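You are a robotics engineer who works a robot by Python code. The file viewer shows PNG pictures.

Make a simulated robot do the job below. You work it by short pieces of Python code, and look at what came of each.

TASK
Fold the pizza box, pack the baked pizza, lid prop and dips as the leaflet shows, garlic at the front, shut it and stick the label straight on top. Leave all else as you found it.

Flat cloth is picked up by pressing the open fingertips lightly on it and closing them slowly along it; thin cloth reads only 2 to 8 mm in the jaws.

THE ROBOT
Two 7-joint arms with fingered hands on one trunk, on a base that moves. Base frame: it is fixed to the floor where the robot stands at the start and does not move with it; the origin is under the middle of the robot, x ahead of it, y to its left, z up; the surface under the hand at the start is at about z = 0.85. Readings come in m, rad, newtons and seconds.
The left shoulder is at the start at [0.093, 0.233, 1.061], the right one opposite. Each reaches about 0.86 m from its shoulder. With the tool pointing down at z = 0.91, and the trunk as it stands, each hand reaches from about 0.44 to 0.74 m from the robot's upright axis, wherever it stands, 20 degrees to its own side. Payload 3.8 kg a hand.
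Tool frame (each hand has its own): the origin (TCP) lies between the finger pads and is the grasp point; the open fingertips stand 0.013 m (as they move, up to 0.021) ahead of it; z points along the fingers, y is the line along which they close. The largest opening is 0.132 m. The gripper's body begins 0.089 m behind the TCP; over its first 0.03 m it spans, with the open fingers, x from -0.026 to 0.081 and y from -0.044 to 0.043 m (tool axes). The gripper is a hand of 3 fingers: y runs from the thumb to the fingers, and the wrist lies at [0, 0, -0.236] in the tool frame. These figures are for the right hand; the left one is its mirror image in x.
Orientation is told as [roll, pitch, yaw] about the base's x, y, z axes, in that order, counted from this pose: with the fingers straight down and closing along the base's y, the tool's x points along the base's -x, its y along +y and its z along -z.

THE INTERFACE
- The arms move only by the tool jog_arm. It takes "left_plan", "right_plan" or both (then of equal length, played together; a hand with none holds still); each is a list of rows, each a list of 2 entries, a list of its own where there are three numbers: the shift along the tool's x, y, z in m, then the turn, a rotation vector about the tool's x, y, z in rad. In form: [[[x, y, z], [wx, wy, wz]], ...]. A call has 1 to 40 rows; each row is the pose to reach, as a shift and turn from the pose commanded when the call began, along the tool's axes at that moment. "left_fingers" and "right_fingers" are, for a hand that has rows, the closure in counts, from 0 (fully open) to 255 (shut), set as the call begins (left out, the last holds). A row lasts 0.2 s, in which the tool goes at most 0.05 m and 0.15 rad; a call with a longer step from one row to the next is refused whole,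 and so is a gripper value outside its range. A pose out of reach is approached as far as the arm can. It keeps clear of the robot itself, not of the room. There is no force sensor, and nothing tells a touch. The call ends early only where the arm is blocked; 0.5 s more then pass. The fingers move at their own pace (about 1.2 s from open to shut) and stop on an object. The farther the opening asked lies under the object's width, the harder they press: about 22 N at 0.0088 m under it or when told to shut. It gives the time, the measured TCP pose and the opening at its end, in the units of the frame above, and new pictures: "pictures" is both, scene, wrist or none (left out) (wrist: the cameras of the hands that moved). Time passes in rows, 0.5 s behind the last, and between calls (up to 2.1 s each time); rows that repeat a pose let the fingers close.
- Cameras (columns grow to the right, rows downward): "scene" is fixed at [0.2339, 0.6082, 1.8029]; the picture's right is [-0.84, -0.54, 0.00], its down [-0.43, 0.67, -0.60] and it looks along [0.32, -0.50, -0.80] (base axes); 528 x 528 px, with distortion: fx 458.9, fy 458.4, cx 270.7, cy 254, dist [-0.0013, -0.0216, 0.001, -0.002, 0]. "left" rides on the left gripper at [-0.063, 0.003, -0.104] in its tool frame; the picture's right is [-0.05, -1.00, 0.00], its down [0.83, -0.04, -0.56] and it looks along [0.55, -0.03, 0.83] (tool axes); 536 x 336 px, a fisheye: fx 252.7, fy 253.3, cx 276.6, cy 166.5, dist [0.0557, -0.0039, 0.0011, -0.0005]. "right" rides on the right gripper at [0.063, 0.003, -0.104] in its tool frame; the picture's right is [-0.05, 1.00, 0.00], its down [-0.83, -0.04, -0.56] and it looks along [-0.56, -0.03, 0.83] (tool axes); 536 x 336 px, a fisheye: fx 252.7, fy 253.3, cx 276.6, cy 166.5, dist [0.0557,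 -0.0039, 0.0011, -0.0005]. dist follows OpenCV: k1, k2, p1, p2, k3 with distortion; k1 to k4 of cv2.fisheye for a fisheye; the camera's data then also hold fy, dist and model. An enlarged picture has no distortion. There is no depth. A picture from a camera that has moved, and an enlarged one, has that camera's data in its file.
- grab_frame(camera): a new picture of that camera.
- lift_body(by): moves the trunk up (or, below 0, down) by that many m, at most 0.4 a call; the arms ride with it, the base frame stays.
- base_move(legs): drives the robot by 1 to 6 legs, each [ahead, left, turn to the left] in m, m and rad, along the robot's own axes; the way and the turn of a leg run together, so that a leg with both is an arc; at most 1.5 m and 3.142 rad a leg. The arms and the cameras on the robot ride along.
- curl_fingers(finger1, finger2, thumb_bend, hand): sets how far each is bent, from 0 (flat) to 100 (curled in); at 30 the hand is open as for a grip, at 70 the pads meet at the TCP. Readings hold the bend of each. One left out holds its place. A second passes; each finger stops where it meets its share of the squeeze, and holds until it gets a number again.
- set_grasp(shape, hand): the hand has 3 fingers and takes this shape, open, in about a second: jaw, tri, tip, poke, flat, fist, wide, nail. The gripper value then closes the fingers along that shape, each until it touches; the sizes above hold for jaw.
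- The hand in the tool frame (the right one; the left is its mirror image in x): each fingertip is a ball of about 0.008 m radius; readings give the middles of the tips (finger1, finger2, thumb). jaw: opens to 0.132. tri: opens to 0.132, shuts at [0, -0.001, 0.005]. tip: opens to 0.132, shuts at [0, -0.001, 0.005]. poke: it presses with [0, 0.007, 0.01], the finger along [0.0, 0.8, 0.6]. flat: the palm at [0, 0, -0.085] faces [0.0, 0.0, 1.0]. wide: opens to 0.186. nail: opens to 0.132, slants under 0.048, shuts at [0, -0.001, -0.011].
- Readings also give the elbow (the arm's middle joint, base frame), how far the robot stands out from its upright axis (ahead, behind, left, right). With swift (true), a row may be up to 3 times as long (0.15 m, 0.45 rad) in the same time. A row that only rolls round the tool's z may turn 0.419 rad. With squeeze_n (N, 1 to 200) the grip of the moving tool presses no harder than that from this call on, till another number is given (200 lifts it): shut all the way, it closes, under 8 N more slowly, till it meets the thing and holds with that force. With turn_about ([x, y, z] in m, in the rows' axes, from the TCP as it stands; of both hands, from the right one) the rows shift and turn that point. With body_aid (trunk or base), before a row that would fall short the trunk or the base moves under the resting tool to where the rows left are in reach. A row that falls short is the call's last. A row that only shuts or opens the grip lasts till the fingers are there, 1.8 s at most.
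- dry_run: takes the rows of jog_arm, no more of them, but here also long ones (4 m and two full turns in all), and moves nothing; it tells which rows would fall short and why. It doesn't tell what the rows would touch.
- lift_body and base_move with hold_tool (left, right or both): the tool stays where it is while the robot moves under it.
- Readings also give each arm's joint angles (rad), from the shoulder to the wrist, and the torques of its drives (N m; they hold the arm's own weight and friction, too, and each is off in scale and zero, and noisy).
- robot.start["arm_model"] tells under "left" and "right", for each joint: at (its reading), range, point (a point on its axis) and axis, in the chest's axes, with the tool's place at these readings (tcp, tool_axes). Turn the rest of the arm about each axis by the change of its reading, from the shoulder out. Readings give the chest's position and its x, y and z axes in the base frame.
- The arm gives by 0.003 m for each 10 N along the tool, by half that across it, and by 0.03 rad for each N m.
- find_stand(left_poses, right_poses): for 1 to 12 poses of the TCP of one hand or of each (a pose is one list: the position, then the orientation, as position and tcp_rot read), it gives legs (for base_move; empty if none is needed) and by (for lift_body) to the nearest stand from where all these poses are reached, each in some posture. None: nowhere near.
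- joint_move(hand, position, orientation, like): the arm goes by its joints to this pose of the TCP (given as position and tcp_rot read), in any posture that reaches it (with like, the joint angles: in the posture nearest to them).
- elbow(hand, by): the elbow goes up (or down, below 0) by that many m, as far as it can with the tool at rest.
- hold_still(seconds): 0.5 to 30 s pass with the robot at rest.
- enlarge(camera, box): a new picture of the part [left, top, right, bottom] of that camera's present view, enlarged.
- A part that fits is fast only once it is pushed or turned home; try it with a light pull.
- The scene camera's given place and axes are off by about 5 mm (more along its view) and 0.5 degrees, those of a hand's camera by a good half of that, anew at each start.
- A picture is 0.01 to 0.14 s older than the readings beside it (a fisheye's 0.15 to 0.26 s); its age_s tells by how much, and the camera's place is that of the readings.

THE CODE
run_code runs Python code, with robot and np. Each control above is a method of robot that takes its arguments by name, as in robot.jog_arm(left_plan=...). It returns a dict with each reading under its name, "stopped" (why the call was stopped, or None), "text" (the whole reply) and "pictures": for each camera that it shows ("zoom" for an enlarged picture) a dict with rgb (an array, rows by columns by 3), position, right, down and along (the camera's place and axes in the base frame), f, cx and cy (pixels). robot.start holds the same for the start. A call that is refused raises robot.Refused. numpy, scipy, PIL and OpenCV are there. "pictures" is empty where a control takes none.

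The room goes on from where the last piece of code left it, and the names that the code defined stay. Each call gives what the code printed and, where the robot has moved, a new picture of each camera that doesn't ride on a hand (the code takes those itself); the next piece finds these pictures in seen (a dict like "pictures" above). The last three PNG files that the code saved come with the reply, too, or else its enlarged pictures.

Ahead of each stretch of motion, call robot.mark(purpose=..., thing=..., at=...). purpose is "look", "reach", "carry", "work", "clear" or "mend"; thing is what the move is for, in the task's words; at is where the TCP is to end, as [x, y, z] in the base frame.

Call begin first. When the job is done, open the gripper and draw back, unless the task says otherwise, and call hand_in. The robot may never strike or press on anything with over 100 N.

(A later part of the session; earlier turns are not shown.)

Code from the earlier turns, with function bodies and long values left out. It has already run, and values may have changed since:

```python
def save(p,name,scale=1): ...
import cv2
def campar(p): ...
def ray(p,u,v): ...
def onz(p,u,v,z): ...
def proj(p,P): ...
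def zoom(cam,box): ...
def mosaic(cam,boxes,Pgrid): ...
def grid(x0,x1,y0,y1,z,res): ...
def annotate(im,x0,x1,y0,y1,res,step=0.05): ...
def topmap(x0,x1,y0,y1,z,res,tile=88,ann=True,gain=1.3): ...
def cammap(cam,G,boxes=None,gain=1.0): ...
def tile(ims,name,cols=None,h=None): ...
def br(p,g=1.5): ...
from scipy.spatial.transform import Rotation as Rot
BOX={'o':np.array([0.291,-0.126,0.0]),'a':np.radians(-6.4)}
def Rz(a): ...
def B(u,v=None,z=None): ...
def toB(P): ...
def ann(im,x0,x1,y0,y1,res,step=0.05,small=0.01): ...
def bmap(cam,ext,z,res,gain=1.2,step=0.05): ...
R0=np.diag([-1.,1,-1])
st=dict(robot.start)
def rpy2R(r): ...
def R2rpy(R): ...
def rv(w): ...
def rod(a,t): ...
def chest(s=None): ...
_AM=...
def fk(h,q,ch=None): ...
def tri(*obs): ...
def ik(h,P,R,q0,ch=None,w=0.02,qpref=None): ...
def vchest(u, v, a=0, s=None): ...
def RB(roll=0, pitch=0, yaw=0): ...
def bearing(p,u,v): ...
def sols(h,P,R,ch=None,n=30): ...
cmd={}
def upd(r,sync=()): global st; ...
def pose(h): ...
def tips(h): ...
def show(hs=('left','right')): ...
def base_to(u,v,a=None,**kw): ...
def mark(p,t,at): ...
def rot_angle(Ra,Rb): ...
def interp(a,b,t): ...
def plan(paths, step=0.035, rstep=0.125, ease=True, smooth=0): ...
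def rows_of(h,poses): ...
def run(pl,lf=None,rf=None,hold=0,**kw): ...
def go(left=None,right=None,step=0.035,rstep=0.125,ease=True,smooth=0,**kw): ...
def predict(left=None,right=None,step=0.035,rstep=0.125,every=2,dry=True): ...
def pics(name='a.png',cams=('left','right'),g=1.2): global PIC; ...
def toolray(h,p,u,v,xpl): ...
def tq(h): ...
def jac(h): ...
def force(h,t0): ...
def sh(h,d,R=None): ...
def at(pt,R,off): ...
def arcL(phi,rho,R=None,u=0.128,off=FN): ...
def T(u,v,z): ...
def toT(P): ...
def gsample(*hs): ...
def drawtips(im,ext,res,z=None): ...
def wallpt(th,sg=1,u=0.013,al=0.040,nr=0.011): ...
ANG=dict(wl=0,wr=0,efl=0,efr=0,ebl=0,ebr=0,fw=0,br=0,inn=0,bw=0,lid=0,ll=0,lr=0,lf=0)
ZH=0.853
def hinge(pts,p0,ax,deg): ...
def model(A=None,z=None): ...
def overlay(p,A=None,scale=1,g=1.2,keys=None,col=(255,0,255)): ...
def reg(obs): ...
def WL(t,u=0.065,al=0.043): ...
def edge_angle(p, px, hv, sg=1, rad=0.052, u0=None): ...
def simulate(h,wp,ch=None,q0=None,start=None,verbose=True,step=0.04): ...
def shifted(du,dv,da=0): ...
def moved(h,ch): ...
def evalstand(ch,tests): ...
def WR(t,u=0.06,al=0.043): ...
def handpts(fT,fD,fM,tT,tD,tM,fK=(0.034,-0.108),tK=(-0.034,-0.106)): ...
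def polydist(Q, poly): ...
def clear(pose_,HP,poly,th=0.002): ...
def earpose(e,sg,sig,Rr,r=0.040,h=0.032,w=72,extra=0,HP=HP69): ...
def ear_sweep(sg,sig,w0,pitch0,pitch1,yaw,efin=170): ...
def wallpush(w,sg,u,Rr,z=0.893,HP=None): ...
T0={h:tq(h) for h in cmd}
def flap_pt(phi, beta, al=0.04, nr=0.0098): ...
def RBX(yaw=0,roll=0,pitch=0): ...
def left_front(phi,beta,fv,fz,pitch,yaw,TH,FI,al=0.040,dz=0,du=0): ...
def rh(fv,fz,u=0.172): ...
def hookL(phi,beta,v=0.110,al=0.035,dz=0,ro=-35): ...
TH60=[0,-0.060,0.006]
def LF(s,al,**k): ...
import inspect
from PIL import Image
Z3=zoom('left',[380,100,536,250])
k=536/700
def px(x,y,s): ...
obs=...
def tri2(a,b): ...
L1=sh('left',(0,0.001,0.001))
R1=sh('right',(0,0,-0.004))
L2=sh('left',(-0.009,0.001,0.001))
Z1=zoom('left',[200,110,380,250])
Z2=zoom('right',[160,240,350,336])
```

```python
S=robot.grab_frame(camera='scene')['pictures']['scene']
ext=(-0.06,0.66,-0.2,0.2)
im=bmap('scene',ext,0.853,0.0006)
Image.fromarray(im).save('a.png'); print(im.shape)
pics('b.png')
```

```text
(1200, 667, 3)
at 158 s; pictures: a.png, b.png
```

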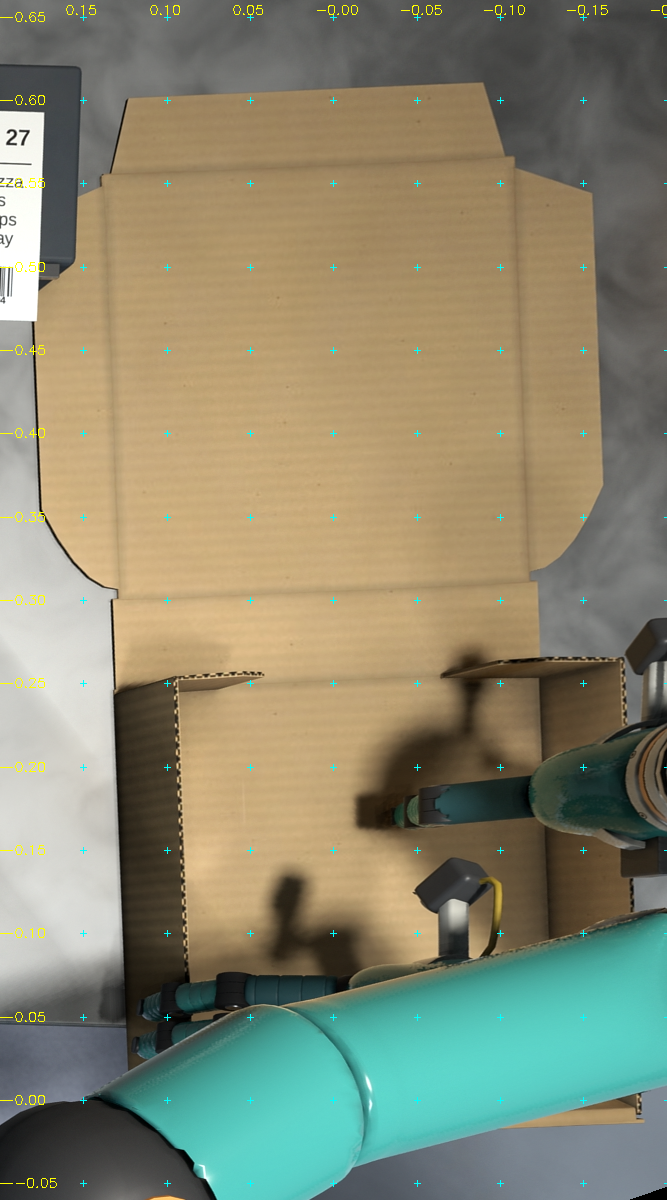

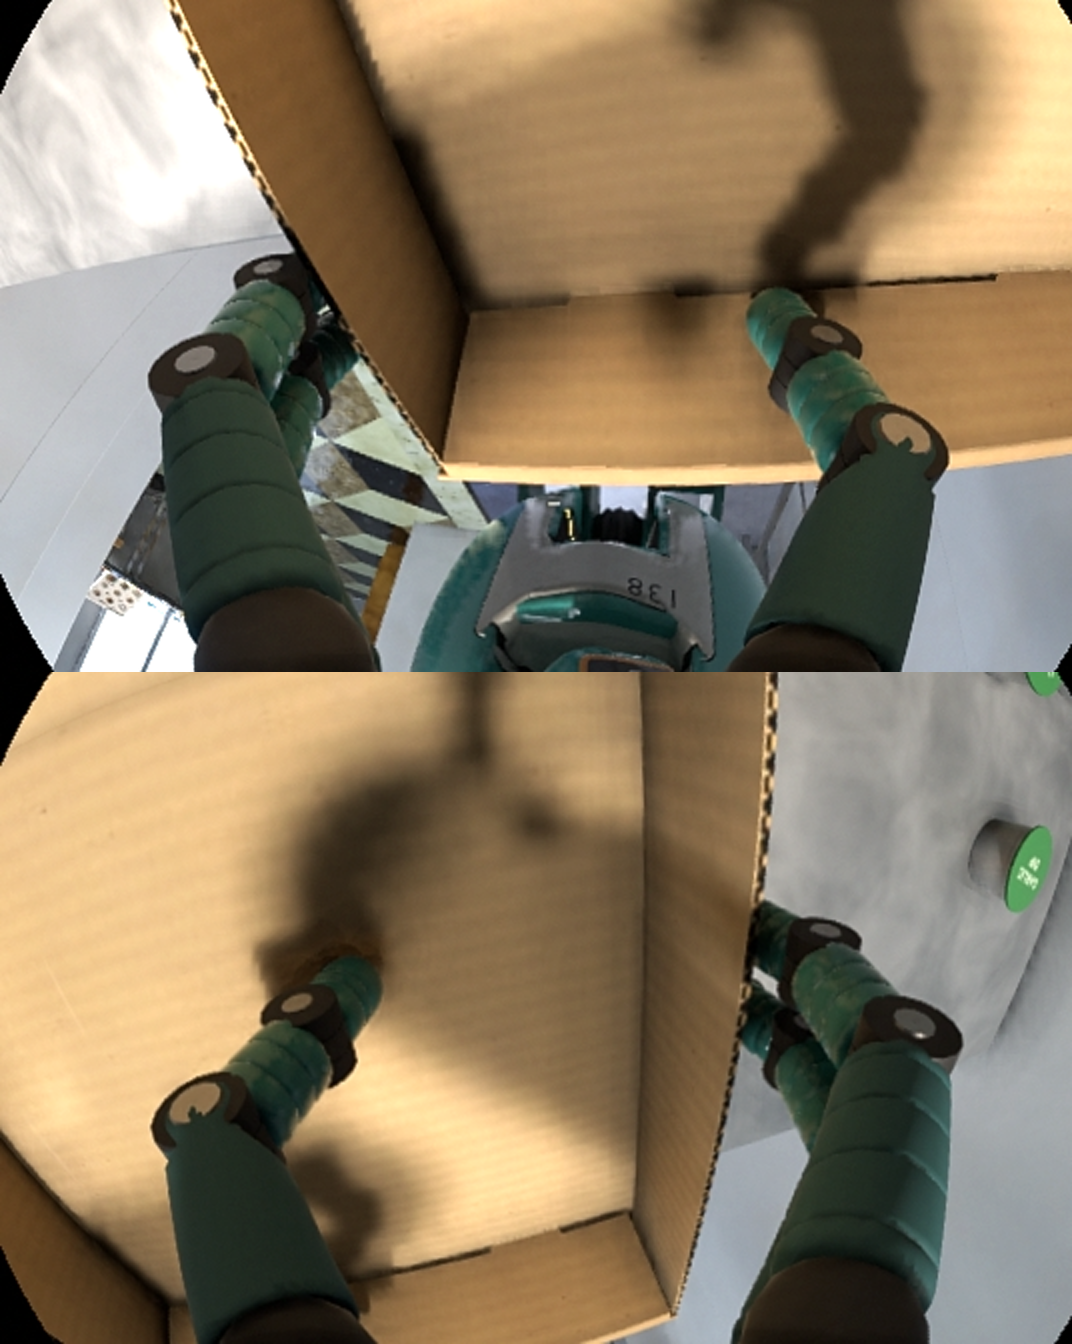

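```python
a=toB(onz(Z1,*px(90,538,k),0.9065)); b=toB(onz(Z2,*px(638,440,k),0.9065)); print(a,b,(a+b)/2,np.arctan2(b[0]-a[0],a[1]-b[1]))
def setbox(du,dv,da):
    BOX['o']=B(du,dv,0); BOX['a']=BOX['a']+da
    print('box T',toT(BOX['o']).round(4),'angle rel table',round(BOX['a']-np.radians(-6.4),3))
setbox(-0.0138,-0.004,0.039)
ANG.update(wl=90,wr=90,efl=90,efr=90,fw=90,br=82,inn=82)
show()
thc=toB(cmd['left'][0]+cmd['left'][1]@np.array(TH60)); print('thumb cmd',thc)
Rb=Rz(-BOX['a'])@cmd['left'][1]@R0.T; print(np.degrees(Rot.from_matrix(Rb).as_euler('zxy')))
print({k:v for k,v in st.items() if 'joint' not in k and 'torq' not in k})
print(_AM['left']['rng'])
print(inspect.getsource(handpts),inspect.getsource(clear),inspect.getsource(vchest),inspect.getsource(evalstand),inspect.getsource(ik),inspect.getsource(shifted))
```

```text
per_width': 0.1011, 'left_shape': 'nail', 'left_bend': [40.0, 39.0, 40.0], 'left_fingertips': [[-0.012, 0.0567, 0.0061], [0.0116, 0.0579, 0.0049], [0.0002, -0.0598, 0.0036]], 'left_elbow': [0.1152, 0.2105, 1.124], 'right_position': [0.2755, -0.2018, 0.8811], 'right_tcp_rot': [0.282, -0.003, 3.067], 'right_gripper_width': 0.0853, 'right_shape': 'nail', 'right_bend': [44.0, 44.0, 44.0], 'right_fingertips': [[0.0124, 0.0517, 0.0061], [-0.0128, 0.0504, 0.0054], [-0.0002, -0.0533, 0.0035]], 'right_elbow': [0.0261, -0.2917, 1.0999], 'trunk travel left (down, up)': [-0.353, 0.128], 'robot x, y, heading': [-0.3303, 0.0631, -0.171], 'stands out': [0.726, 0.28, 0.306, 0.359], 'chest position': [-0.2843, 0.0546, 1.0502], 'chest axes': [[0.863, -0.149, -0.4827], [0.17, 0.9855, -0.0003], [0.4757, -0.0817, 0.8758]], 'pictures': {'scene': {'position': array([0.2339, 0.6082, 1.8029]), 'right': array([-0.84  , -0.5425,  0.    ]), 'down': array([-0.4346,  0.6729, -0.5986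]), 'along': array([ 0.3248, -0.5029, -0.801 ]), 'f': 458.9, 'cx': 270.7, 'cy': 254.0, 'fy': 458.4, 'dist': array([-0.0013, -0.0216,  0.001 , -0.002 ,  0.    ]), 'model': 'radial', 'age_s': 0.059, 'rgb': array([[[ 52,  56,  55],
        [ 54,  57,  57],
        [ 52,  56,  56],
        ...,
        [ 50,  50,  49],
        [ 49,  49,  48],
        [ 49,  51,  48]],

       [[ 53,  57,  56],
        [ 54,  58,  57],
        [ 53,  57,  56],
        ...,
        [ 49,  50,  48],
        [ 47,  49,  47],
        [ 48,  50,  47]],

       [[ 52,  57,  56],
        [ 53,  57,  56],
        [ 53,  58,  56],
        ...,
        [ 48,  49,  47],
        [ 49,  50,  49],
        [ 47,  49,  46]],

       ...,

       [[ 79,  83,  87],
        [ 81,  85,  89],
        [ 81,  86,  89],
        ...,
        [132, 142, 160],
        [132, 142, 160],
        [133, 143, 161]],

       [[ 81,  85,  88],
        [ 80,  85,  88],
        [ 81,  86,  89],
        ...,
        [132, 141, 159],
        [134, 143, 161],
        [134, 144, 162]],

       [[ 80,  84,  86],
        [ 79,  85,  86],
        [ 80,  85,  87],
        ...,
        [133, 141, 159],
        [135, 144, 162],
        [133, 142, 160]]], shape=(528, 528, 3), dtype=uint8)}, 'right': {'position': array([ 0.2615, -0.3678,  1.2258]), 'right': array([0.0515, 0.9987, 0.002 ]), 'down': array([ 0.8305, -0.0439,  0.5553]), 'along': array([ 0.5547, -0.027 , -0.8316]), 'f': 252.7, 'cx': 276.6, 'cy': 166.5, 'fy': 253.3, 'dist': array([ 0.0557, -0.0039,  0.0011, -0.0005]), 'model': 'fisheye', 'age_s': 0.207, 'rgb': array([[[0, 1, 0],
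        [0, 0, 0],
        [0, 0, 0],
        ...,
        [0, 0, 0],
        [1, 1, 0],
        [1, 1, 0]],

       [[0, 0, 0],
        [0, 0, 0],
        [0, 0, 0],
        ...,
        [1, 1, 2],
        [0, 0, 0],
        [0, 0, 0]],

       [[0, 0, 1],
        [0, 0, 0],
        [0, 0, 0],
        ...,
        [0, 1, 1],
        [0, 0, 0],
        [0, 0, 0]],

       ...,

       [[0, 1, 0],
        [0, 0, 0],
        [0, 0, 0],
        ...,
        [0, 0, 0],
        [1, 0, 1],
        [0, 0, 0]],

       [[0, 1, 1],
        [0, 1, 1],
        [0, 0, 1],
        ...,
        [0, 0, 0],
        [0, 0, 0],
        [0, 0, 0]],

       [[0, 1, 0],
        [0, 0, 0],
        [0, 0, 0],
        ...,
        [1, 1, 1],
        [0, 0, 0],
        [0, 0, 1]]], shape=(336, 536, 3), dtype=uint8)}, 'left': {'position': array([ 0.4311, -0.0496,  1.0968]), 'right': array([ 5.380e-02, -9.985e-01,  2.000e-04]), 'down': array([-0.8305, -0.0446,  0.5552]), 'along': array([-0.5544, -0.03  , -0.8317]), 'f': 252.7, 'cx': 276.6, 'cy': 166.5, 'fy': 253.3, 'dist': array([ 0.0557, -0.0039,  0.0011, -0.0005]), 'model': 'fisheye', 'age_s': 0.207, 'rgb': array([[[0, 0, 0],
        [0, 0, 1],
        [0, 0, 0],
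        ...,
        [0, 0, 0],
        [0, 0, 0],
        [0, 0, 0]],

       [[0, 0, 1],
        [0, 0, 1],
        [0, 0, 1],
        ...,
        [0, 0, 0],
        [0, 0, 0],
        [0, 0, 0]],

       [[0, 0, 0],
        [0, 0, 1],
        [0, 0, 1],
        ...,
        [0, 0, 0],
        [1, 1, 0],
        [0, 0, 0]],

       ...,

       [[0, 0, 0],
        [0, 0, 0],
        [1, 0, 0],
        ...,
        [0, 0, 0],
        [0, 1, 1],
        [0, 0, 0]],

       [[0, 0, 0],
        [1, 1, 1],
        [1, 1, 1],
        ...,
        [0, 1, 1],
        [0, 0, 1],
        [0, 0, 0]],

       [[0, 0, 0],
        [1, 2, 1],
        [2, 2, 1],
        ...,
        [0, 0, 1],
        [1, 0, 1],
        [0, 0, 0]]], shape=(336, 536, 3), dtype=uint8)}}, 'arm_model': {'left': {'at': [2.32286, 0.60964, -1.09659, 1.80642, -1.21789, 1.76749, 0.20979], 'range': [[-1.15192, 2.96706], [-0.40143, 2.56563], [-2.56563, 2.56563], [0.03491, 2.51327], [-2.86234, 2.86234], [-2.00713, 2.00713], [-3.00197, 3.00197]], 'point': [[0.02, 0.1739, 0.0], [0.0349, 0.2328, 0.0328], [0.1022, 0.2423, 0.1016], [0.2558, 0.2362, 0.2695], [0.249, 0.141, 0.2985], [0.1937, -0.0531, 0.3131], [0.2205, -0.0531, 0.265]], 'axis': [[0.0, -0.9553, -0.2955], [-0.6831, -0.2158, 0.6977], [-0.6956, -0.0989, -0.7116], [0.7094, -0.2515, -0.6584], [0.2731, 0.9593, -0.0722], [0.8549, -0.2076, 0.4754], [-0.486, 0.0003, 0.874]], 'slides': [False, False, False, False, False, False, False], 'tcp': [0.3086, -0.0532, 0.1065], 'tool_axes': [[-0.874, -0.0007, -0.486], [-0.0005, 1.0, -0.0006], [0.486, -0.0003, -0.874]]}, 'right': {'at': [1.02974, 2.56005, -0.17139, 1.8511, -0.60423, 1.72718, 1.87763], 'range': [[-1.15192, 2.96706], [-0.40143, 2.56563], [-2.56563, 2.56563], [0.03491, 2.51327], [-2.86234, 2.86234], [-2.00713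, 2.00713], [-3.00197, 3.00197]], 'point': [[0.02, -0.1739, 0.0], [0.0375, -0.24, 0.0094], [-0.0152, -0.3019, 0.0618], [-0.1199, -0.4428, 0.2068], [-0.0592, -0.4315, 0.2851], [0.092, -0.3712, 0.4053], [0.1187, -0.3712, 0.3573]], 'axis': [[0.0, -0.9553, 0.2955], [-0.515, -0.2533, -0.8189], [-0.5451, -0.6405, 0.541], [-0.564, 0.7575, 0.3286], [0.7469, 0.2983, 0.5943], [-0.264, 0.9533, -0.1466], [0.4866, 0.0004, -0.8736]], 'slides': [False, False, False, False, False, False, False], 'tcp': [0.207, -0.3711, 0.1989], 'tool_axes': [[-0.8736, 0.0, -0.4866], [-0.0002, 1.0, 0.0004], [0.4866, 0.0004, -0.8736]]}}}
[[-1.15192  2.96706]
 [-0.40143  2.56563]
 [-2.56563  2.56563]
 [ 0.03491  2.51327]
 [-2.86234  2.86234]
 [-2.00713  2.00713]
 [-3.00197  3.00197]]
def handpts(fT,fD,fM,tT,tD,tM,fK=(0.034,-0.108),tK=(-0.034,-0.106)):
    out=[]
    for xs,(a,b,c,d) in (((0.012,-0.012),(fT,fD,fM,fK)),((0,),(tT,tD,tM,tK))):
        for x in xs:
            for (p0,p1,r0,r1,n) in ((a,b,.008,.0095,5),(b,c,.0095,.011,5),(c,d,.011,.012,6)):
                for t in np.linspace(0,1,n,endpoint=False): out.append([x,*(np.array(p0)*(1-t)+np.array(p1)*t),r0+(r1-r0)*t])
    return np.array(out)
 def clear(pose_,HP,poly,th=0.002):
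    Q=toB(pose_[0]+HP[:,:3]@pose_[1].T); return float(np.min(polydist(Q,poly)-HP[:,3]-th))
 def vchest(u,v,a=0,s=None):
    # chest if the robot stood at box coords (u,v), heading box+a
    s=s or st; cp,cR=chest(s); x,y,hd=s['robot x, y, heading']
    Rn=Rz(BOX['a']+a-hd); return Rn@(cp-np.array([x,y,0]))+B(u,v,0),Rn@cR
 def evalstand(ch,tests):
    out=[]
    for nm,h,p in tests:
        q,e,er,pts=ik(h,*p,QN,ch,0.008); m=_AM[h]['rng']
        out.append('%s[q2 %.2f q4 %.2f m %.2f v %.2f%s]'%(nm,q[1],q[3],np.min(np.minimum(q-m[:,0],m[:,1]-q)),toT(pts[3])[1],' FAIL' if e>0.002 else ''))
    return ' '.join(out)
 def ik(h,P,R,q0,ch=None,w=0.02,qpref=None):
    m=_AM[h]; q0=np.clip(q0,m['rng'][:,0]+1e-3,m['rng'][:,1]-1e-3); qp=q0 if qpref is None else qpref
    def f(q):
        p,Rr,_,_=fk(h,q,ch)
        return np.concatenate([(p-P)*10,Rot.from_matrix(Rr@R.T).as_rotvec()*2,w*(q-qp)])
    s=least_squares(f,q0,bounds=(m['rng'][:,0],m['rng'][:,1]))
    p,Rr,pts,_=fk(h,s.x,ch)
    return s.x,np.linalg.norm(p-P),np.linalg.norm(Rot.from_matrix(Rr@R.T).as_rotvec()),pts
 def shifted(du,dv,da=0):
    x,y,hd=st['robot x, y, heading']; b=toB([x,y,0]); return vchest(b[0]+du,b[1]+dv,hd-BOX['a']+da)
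at 158 s; pictures: none, as the robot has not moved
```

```python
print(a,b,(a+b)/2,np.arctan2(b[0]-a[0],a[1]-b[1])); print(BOX,toT(BOX['o']))
show(); print(thc,np.degrees(Rot.from_matrix(Rb).as_euler('zxy')))
print([k_ for k_ in st])
def Rl(yaw,tilt,pitch):
    # yaw about vertical, tilt = fingers up about the hand's own x, pitch about box v
    return Rz(BOX['a'])@Rot.from_euler('xzy',np.radians([tilt,yaw,pitch])).as_matrix()@R0
print(np.degrees(Rot.from_matrix(Rb).as_euler('xzy')))
wp=[at((0.026,0.030,0.868),Rl(0,14,10),TH60),at((0.027,0.036,0.868),Rl(25,14,9),TH60),at((0.027,0.040,0.867),Rl(55,8,5),TH60),at((0.027,0.042,0.866),Rl(90,0,0),TH60)]
for w in wp: print([toB(w[0]+w[1]@np.array(t)).round(3) for t in ((0.012,0.058,0.005),(-0.012,0.058,0.005),TH60)])
simulate('left',wp)
```

```text
[-0.01109144  0.11917636  0.9065    ] [ 0.01067022 -0.1240573   0.9065    ] [-2.10607787e-04 -2.44046937e-03  9.06500000e-01] 0.08923052538735167
{'o': array([ 0.09901016, -0.10608284,  0.        ]), 'a': np.float64(-0.04568290338381451)} [-0.19301349 -0.00160786  0.        ]
left tcp [0.0489 0.08   0.8869] err mm [ 8.4 -2.1  5.2] rot [-0.031 -0.018  0.051] w 0.1011 elb [0.   0.32 1.12] q [ 2.25  0.55 -1.46  1.33 -1.23  1.74 -0.46]
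   tips [[0.0751, 0.132, 0.8872], [0.0533, 0.1387, 0.8933], [0.0315, 0.0241, 0.8744]] tool [[-0.012, 0.0567, 0.0061], [0.0116, 0.0579, 0.0049], [0.0002, -0.0598, 0.0036]] bend [40.0, 39.0, 40.0]
right tcp [ 0.1807 -0.0876  0.8811] err mm [-1.7  2.6 10.5] rot [0.032 0.    0.01 ] w 0.0853 elb [-0.06 -0.19  1.1 ] q [ 2.12  0.73 -1.4   1.08 -1.64  1.76 -0.88]
   tips [[0.1916, -0.1393, 0.8896], [0.1665, -0.1371, 0.89], [0.1819, -0.0374, 0.8629]] tool [[0.0124, 0.0517, 0.0061], [-0.0128, 0.0504, 0.0054], [-0.0002, -0.0533, 0.0035]] bend [44.0, 44.0, 44.0]
[0.01969957 0.02781716 0.8655    ] [-17.26517663  13.71357493   9.47019021]
['stopped', 'text', 'time', 'left_position', 'left_tcp_rot', 'left_gripper_width', 'left_shape', 'left_bend', 'left_fingertips', 'left_joint angles', 'left_joint torques', 'left_elbow', 'right_position', 'right_tcp_rot', 'right_gripper_width', 'right_shape', 'right_bend', 'right_fingertips', 'right_joint angles', 'right_joint torques', 'right_elbow', 'trunk travel left (down, up)', 'robot x, y, heading', 'stands out', 'chest position', 'chest axes', 'pictures', 'arm_model', "left joints allow a turn about the tool's z of", "right joints allow a turn about the tool's z of"]
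[ 14.33454408 -16.75822959  13.68415883]
[array([0.019, 0.144, 0.899]), array([0.043, 0.144, 0.895]), array([0.026, 0.03 , 0.868])]
[array([-0.027,  0.134,  0.906]), array([-0.005,  0.145,  0.903]), array([0.027, 0.036, 0.868])]
[array([-0.074,  0.097,  0.893]), array([-0.06 ,  0.117,  0.892]), array([0.027, 0.04 , 0.867])]
[array([-0.091,  0.03 ,  0.867]), array([-0.091,  0.054,  0.867]), array([0.027, 0.042, 0.866])]
   0 [ 2.27  0.56 -1.49  1.39 -1.18  1.75 -0.16] elbT [-0.22  0.32  1.13] wrT [-0.13  0.03  1.11] e 0.0 0.0
   1 [ 2.29  0.58 -1.53  1.42 -1.06  1.72  0.28] elbT [-0.22  0.32  1.14] wrT [-0.13  0.04  1.11] e 0.0 0.0
   2 [ 2.34  0.66 -1.57  1.63 -1.06  1.48  0.91] elbT [-0.22  0.35  1.16] wrT [-0.17  0.05  1.12] e 0.0 0.0
   3 [ 2.46  0.62 -1.68  1.79 -1.19  1.25  1.71] elbT [-0.24  0.33  1.19] wrT [-0.23  0.04  1.11] e 0.0 0.0
left min vT 0.031 err 0.0 margin 0.25 elb zmin 1.13
at 158 s; pictures: none, as the robot has not moved
```

```python
wp=[at((0.024,0.032,0.868),Rl(-3,16,12),TH60),at((0.025,0.038,0.868),Rl(25,15,10),TH60),at((0.025,0.041,0.867),Rl(55,8,6),TH60),at((0.025,0.043,0.866),Rl(90,0,2),TH60)]
mark('work','inner flap of the front wall, tabs into the slots',wp[-1][0])
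r=go(left=wp,rstep=0.14,smooth=0.8)
show(); print(force('left',T0['left']),force('right',T0['right']))
pics('a.png')
```

```text
left tcp [-0.0306  0.042   0.876 ] err mm [ 4.2 -1.   1.9] rot [-0.01  -0.008  0.001] w 0.101 elb [-0.02  0.33  1.19] q [ 2.46  0.63 -1.68  1.77 -1.15  1.25  1.67]
   tips [[-0.0883, 0.0541, 0.8715], [-0.0886, 0.0303, 0.8727], [0.0299, 0.0416, 0.8711]] tool [[-0.0122, 0.0576, 0.0059], [0.0116, 0.0579, 0.0049], [0.0004, -0.0606, 0.0033]] bend [40.0, 39.0, 40.0]
right tcp [ 0.1804 -0.0873  0.8825] err mm [-2.1  2.9 11.9] rot [ 0.035 -0.006  0.007] w 0.0851 elb [-0.06 -0.18  1.1 ] q [ 2.12  0.73 -1.4   1.08 -1.64  1.76 -0.87]
   tips [[0.1911, -0.139, 0.8909], [0.166, -0.1368, 0.8912], [0.1824, -0.0381, 0.8649]] tool [[0.0124, 0.0517, 0.0061], [-0.0128, 0.0504, 0.0054], [0.0004, -0.0522, 0.0034]] bend [44.0, 44.0, 44.0]
[ 4.1 -1.2 -2.8] [-6.   7.1 16.9]
at 161 s; pictures: scene, a.png
```

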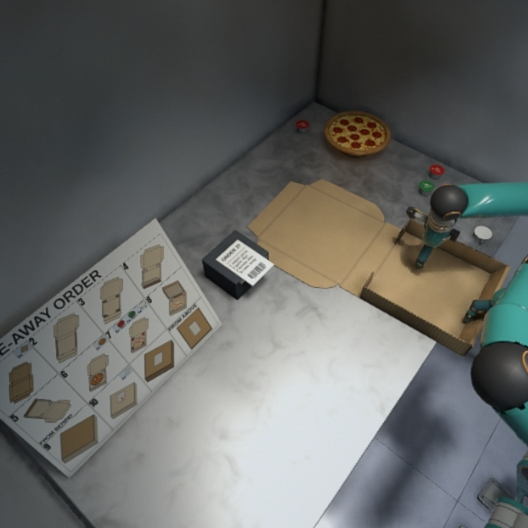

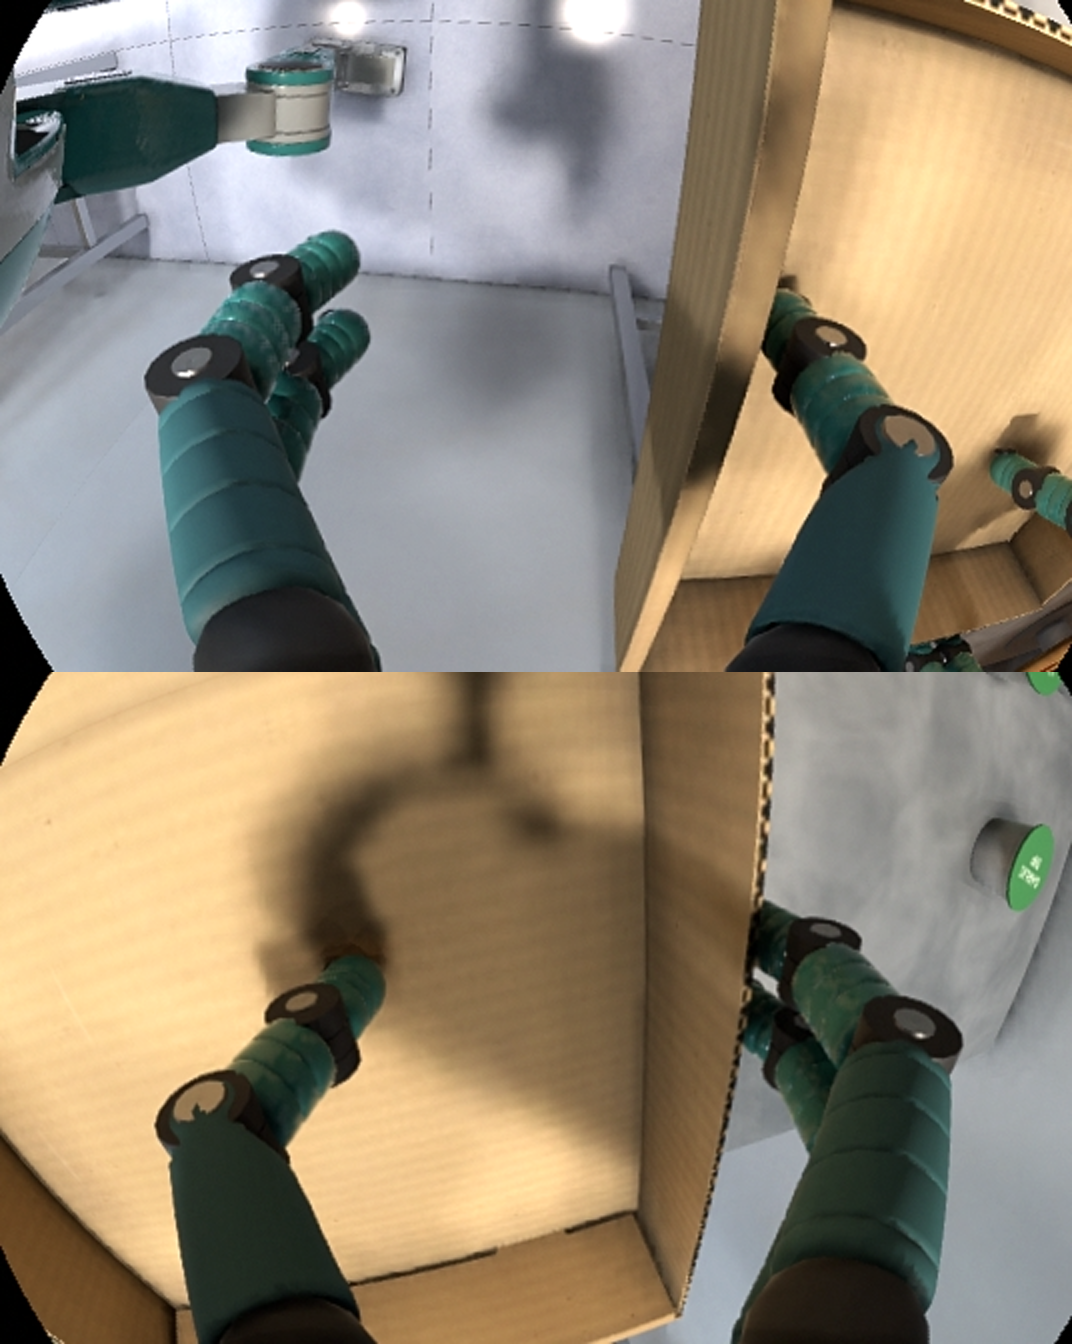

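```python
def nail_th(c): return (0,-(0.0750-0.000259*c),0.004-0.016*np.clip((c-110)/54,0,1))
def nail_fi(c): return (0,(0.0740-0.000259*c),0.005-0.016*np.clip((c-110)/54,0,1))
Rp=Rl(90,0,0)
s1=at((0.026,0.043,0.866),Rl(90,0,1),nail_th(108)); s2=at((0.026,0.043,0.866),Rp,nail_th(160)); s3=at((0.026,0.043,0.866),Rp,nail_th(213))
mark('work','inner flap of the front wall, tabs into the slots',s3[0])
run({'left':[s1]},lf=108,squeeze_n=200); print(tips('left').round(4) if callable(tips) else '')
run({'left':[s2]},lf=160); print(tips('left').round(4))
run({'left':[s3]},lf=255,hold=2)
show(); print(force('left',T0['left']),force('right',T0['right']))
pics('a.png')
```

```text
[[-0.0699  0.0544  0.8654]
 [-0.0699  0.0306  0.8655]
 [ 0.0381  0.0429  0.8661]]
[[-0.0516  0.0543  0.8576]
 [-0.0518  0.0294  0.8566]
 [ 0.0379  0.043   0.8636]]
left tcp [0.0075 0.0428 0.8612] err mm [ 1.4 -0.2  7.2] rot [-0.005 -0.028  0.005] w 0.0667 elb [-0.01  0.33  1.18] q [ 2.43  0.61 -1.72  1.69 -1.22  1.24  1.62]
   tips [[-0.0294, 0.0551, 0.8579], [-0.0289, 0.031, 0.8589], [0.0414, 0.0429, 0.8622]] tool [[-0.0125, 0.037, 0.0022], [0.0116, 0.0366, 0.0013], [0.0, -0.0339, -0.0001]] bend [53.0, 53.0, 48.0]
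right tcp [ 0.1802 -0.0873  0.8829] err mm [-2.3  2.9 12.3] rot [ 0.032 -0.009  0.003] w 0.0852 elb [-0.06 -0.19  1.1 ] q [ 2.12  0.73 -1.41  1.07 -1.64  1.76 -0.87]
   tips [[0.1907, -0.139, 0.8915], [0.1655, -0.1367, 0.8917], [0.1824, -0.0381, 0.8651]] tool [[0.0124, 0.0517, 0.0061], [-0.0128, 0.0504, 0.0054], [0.0004, -0.0522, 0.0034]] bend [44.0, 44.0, 44.0]
[ 0.7  1.4 11.5] [-3.2  6.5 15.8]
at 164 s; pictures: scene, a.png
```

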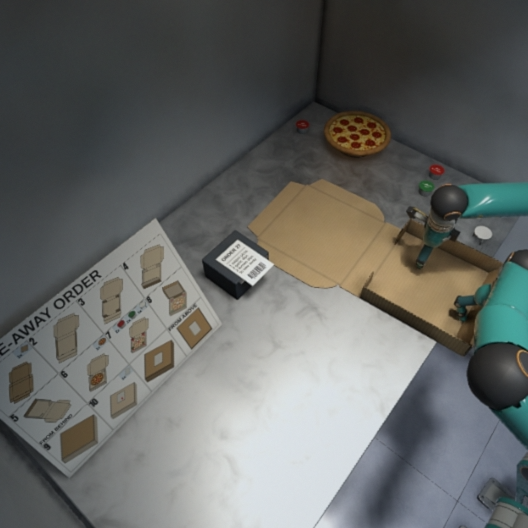

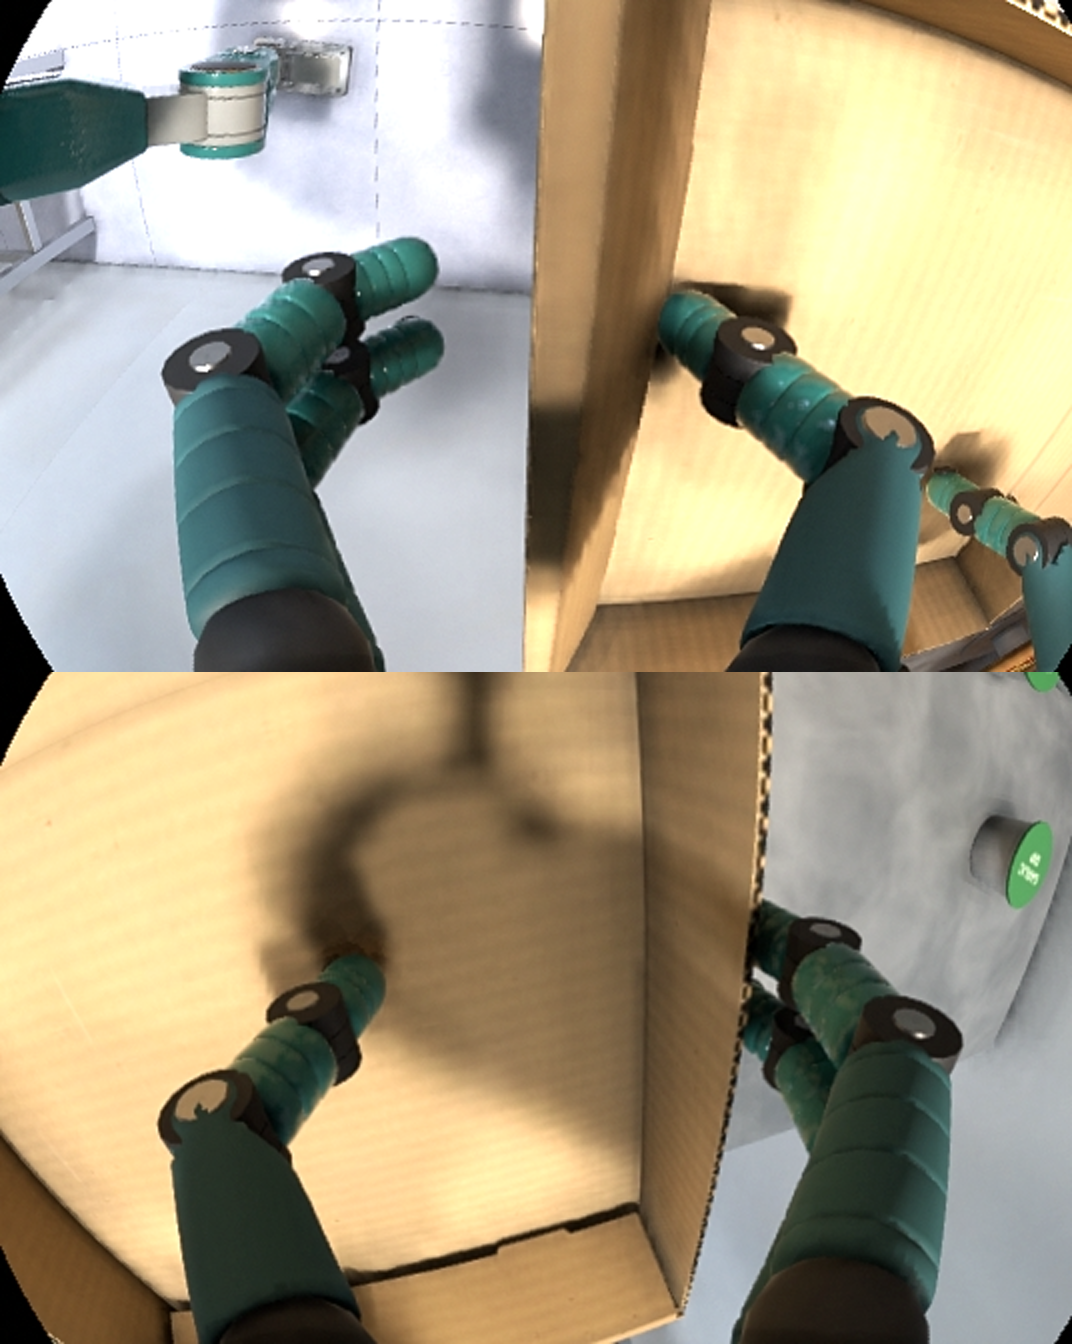

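```python
mark('work','inner flap of the front wall, tabs into the slots',sh('left',(0,0,0.007))[0])
r=run({'left':[sh('left',(-0.001,0,0.007))]},lf=255,hold=3)
print(r['text'][:900])
show(); print(force('left',T0['left']),force('right',T0['right']))
pics('a.png')
```

```text
time: 165.3
left_position: [0.1074, -0.0633, 0.8612]
left_tcp_rot: [-0.002, 0.003, 1.527]
left_gripper_width: 0.0625
left_shape: nail
left_bend: [55.0, 55.0, 42.0]
left_fingertips: [[-0.0132, 0.0349, -0.0006], [0.0128, 0.0346, -0.0016], [0.0002, -0.0368, -0.0015]]
left_joint angles: [2.426, 0.614, -1.709, 1.679, -1.199, 1.251, 1.597]
left_joint torques: [14.12, 4.01, 6.01, -1.14, 0.82, 0.24, 0.08]
left_elbow: [0.099, 0.2236, 1.1799]
right_position: [0.2753, -0.2017, 0.8825]
right_tcp_rot: [0.281, 0.001, 3.063]
right_gripper_width: 0.085
right_shape: nail
right_bend: [44.0, 44.0, 44.0]
right_fingertips: [[0.0124, 0.0517, 0.0061], [-0.0128, 0.0504, 0.0054], [0.0004, -0.0522, 0.0034]]
right_joint angles: [2.122, 0.726, -1.407, 1.075, -1.639, 1.761, -0.874]
right_joint torques: [7.09, 5.47, 0.41, -0.77, -1.52, -0.76, 0.29]
right_elbow: [0.0261, -0.2918, 1.1015]
left joints allow a turn about
left tcp [0.0064 0.0431 0.8612] err mm [1.3 0.1 0.2] rot [-0.003 -0.002  0.002] w 0.0625 elb [-0.02  0.33  1.18] q [ 2.43  0.61 -1.71  1.68 -1.2   1.25  1.6 ]
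   tips [[-0.0285, 0.0563, 0.8617], [-0.0282, 0.0303, 0.8628], [0.0432, 0.043, 0.8628]] tool [[-0.0132, 0.0349, -0.0006], [0.0128, 0.0346, -0.0016], [0.0002, -0.0368, -0.0015]] bend [55.0, 55.0, 42.0]
right tcp [ 0.1805 -0.0875  0.8825] err mm [-2.   2.7 11.9] rot [ 0.033 -0.004  0.006] w 0.085 elb [-0.06 -0.19  1.1 ] q [ 2.12  0.73 -1.41  1.08 -1.64  1.76 -0.87]
   tips [[0.1912, -0.1392, 0.891], [0.166, -0.1369, 0.8913], [0.1825, -0.0383, 0.8648]] tool [[0.0124, 0.0517, 0.0061], [-0.0128, 0.0504, 0.0054], [0.0004, -0.0522, 0.0034]] bend [44.0, 44.0, 44.0]
[ 2.6 -1.9 -5.3] [-5.5  6.8 16.3]
at 166 s; pictures: scene, a.png
```

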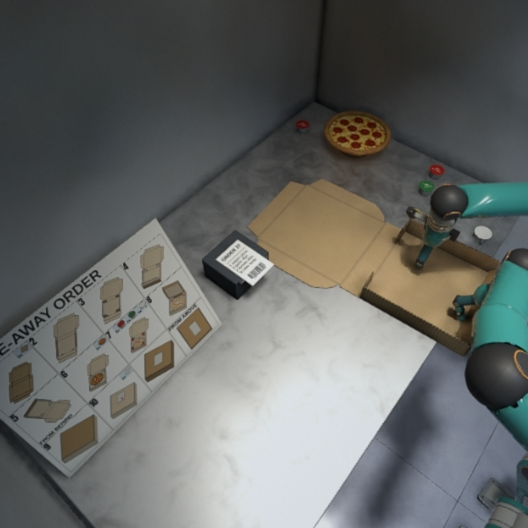

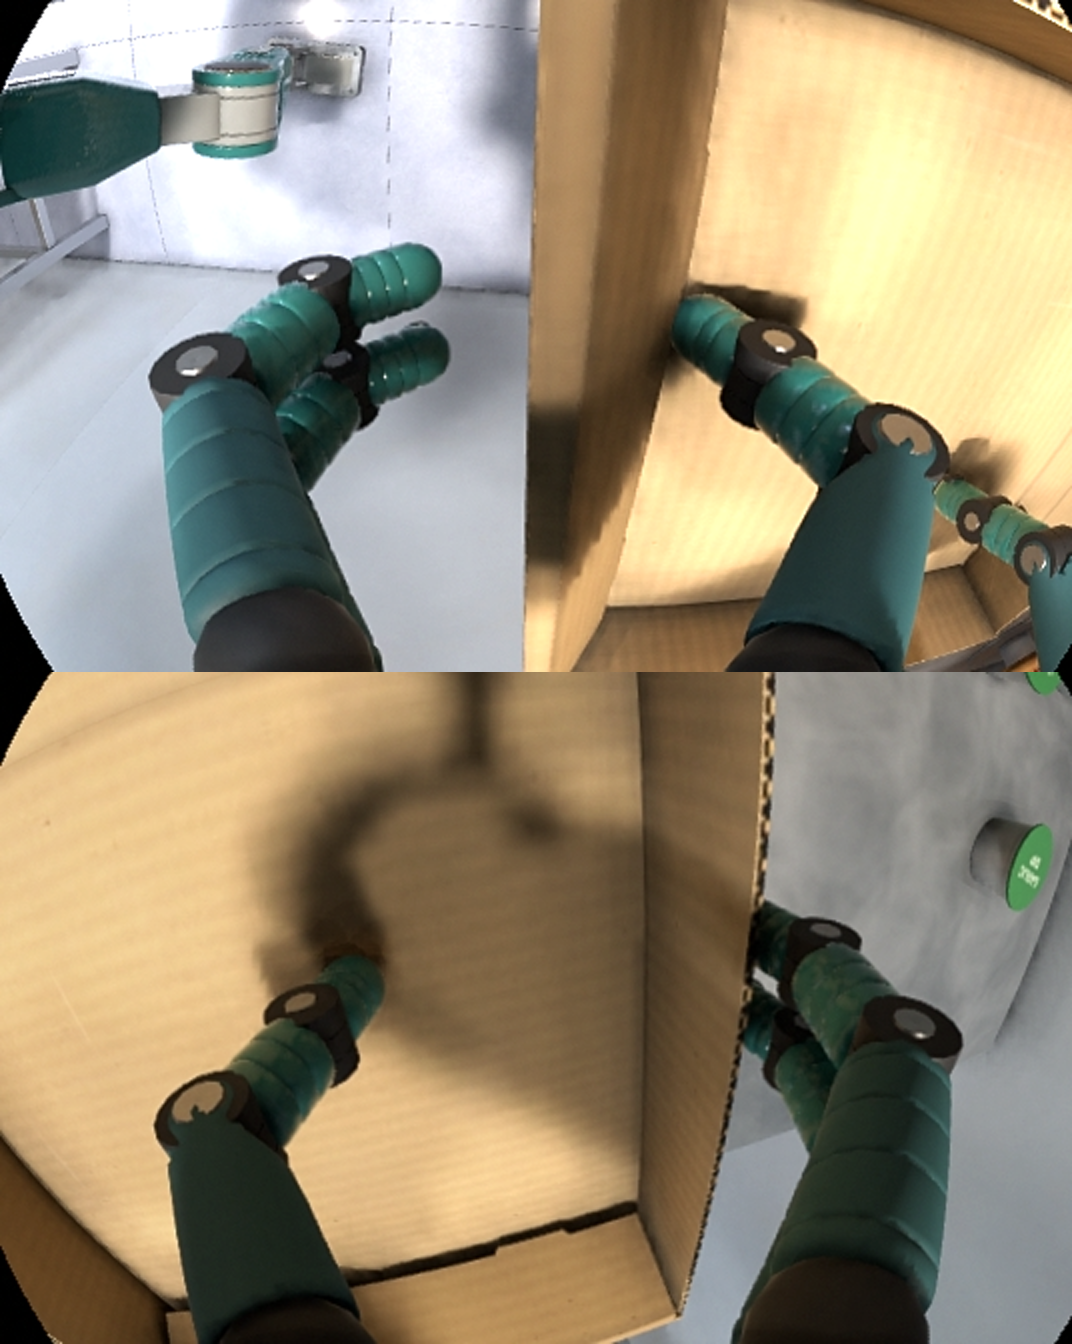

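```python
p=sh('left',(0.0,0,0.007)); mark('work','inner flap of the front wall, tabs into the slots',p[0])
run({'left':[p]})
r=upd(robot.curl_fingers(finger1=74,finger2=74,thumb_bend=74,hand='left'))
show(); print(force('left',T0['left']),force('right',T0['right']))
pics('a.png')
```

```text
left tcp [0.0058 0.0413 0.8683] err mm [ 0.6 -1.7  0.3] rot [-0.003 -0.001  0.002] w 0.0274 elb [-0.01  0.33  1.18] q [ 2.44  0.62 -1.7   1.67 -1.19  1.26  1.59]
   tips [[-0.0063, 0.0538, 0.865], [-0.006, 0.0293, 0.8663], [0.0355, 0.0408, 0.8684]] tool [[-0.0125, 0.0121, 0.0033], [0.012, 0.0118, 0.002], [0.0005, -0.0297, -0.0001]] bend [68.0, 68.0, 53.0]
right tcp [ 0.1805 -0.0877  0.8825] err mm [-1.9  2.5 11.9] rot [ 0.033 -0.004  0.006] w 0.085 elb [-0.06 -0.18  1.1 ] q [ 2.12  0.73 -1.4   1.07 -1.64  1.76 -0.87]
   tips [[0.1912, -0.1394, 0.891], [0.166, -0.1371, 0.8913], [0.1825, -0.0385, 0.8648]] tool [[0.0124, 0.0517, 0.0061], [-0.0128, 0.0504, 0.0054], [0.0004, -0.0522, 0.0034]] bend [44.0, 44.0, 44.0]
[ 1.7 -1.2 -6.4] [-5.4  6.1 16.8]
at 168 s; pictures: scene, a.png
```

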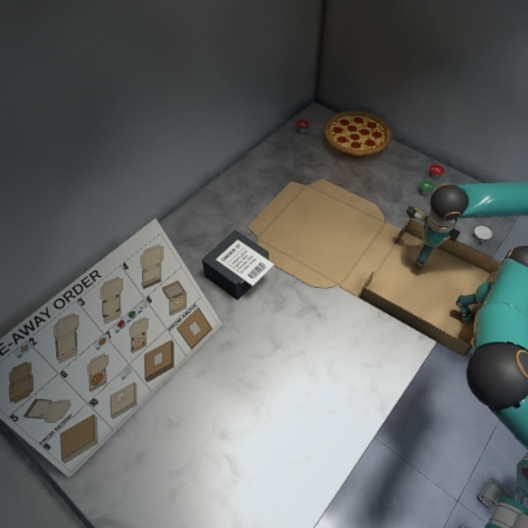

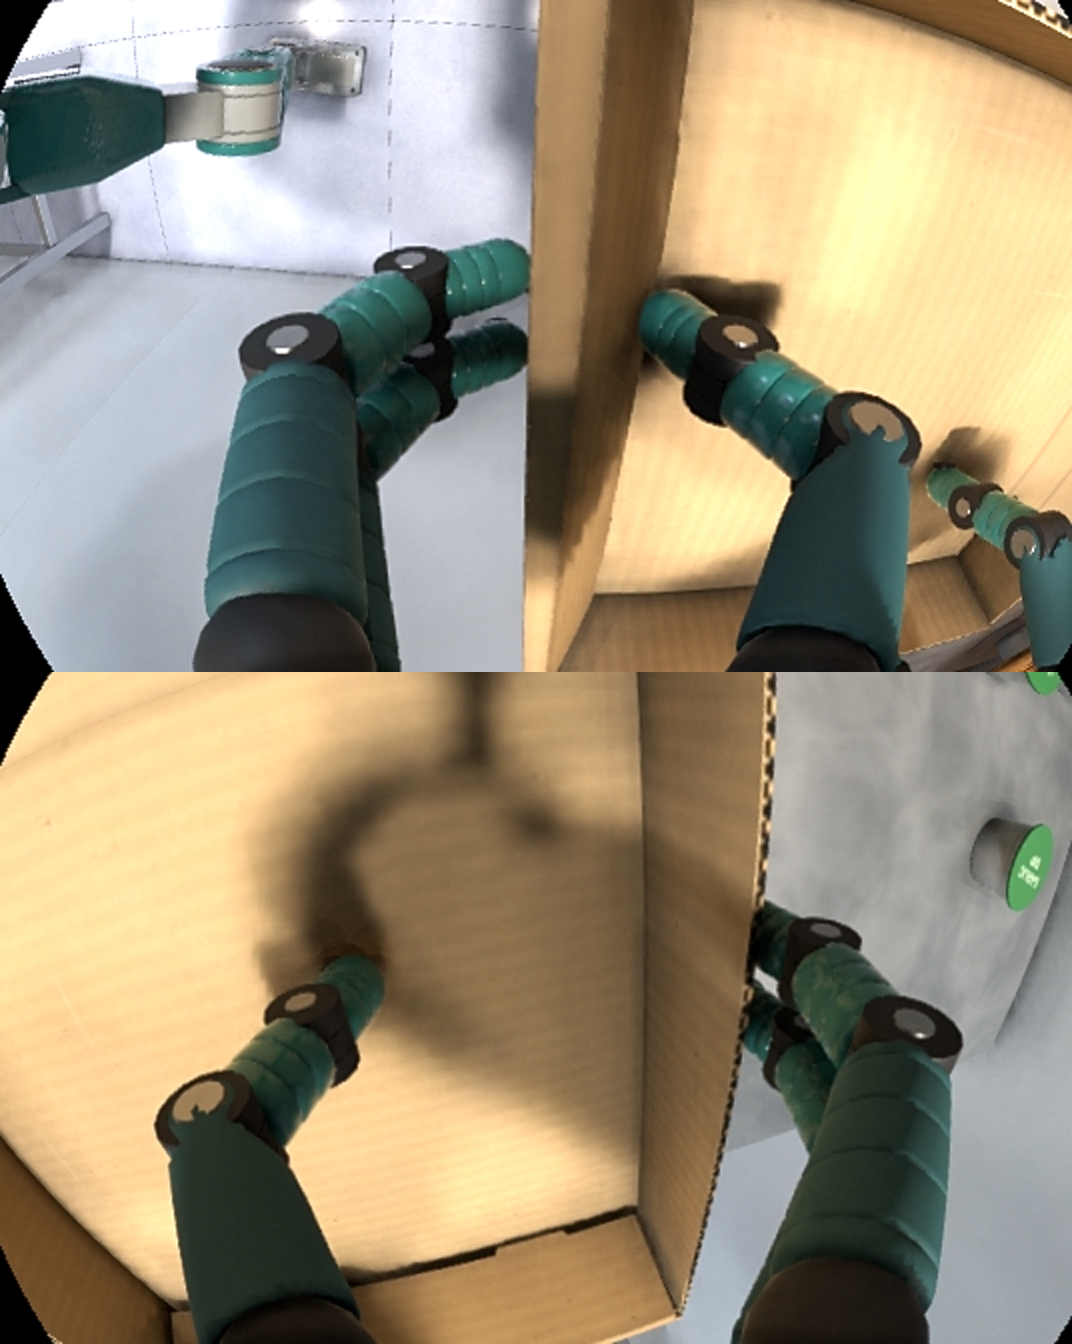

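```python
r=robot.grab_frame(camera='right'); print(r.keys()); print(r['text'][:1500])
Z2=zoom('right',[160,240,350,336]); Z1=zoom('left',[200,70,400,270])
tile([br(Z1,1.2),br(Z2,1.3)],'a.png',h=700)
```

```text
dict_keys(['stopped', 'text', 'taken', 'pictures'])
taken
at 168 s; pictures: a.png
```

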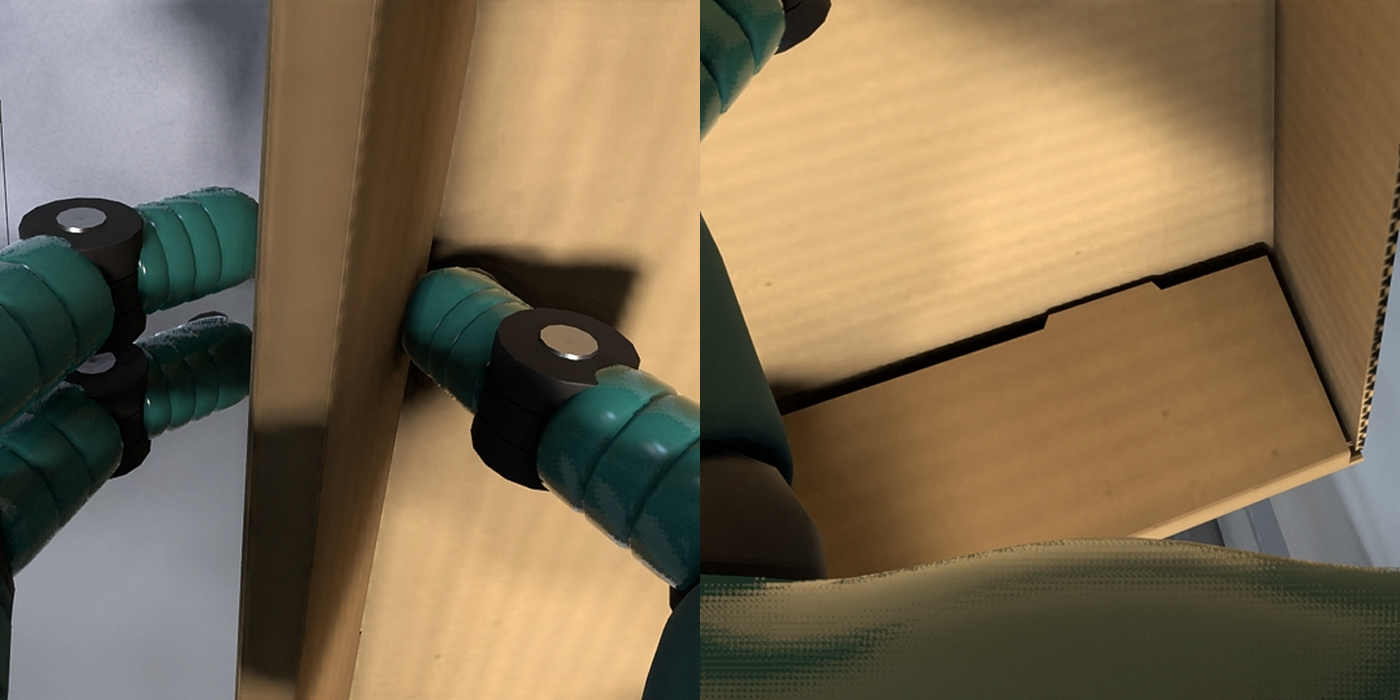

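```python
r=upd(robot.curl_fingers(thumb_bend=80,hand='left'))
show(); print(force('left',T0['left']),force('right',T0['right']))
Z2=zoom('right',[160,240,350,336]); Z1=zoom('left',[200,70,400,270])
tile([br(Z1,1.2),br(Z2,1.3)],'a.png',h=700)
```

```text
left tcp [0.0022 0.0413 0.8705] err mm [-3.  -1.7  2.5] rot [-0.003 -0.002 -0.   ] w 0.0228 elb [-0.02  0.33  1.18] q [ 2.44  0.62 -1.7   1.68 -1.19  1.26  1.6 ]
   tips [[-0.005, 0.054, 0.8666], [-0.0045, 0.029, 0.868], [0.0317, 0.0415, 0.8652]] tool [[-0.0127, 0.0072, 0.0038], [0.0123, 0.0067, 0.0025], [-0.0002, -0.0295, 0.0054]] bend [71.0, 71.0, 59.0]
right tcp [ 0.1808 -0.0876  0.8826] err mm [-1.6  2.6 12. ] rot [ 0.033 -0.008  0.002] w 0.0851 elb [-0.06 -0.18  1.1 ] q [ 2.12  0.73 -1.41  1.07 -1.64  1.76 -0.87]
   tips [[0.1912, -0.1393, 0.8911], [0.1661, -0.137, 0.8913], [0.1831, -0.0384, 0.8649]] tool [[0.0124, 0.0517, 0.0061], [-0.0128, 0.0504, 0.0054], [0.0004, -0.0522, 0.0034]] bend [44.0, 44.0, 44.0]
[-3.7 -1.3 -4.6] [-2.4  6.5 15.6]
at 169 s; pictures: scene, a.png
```

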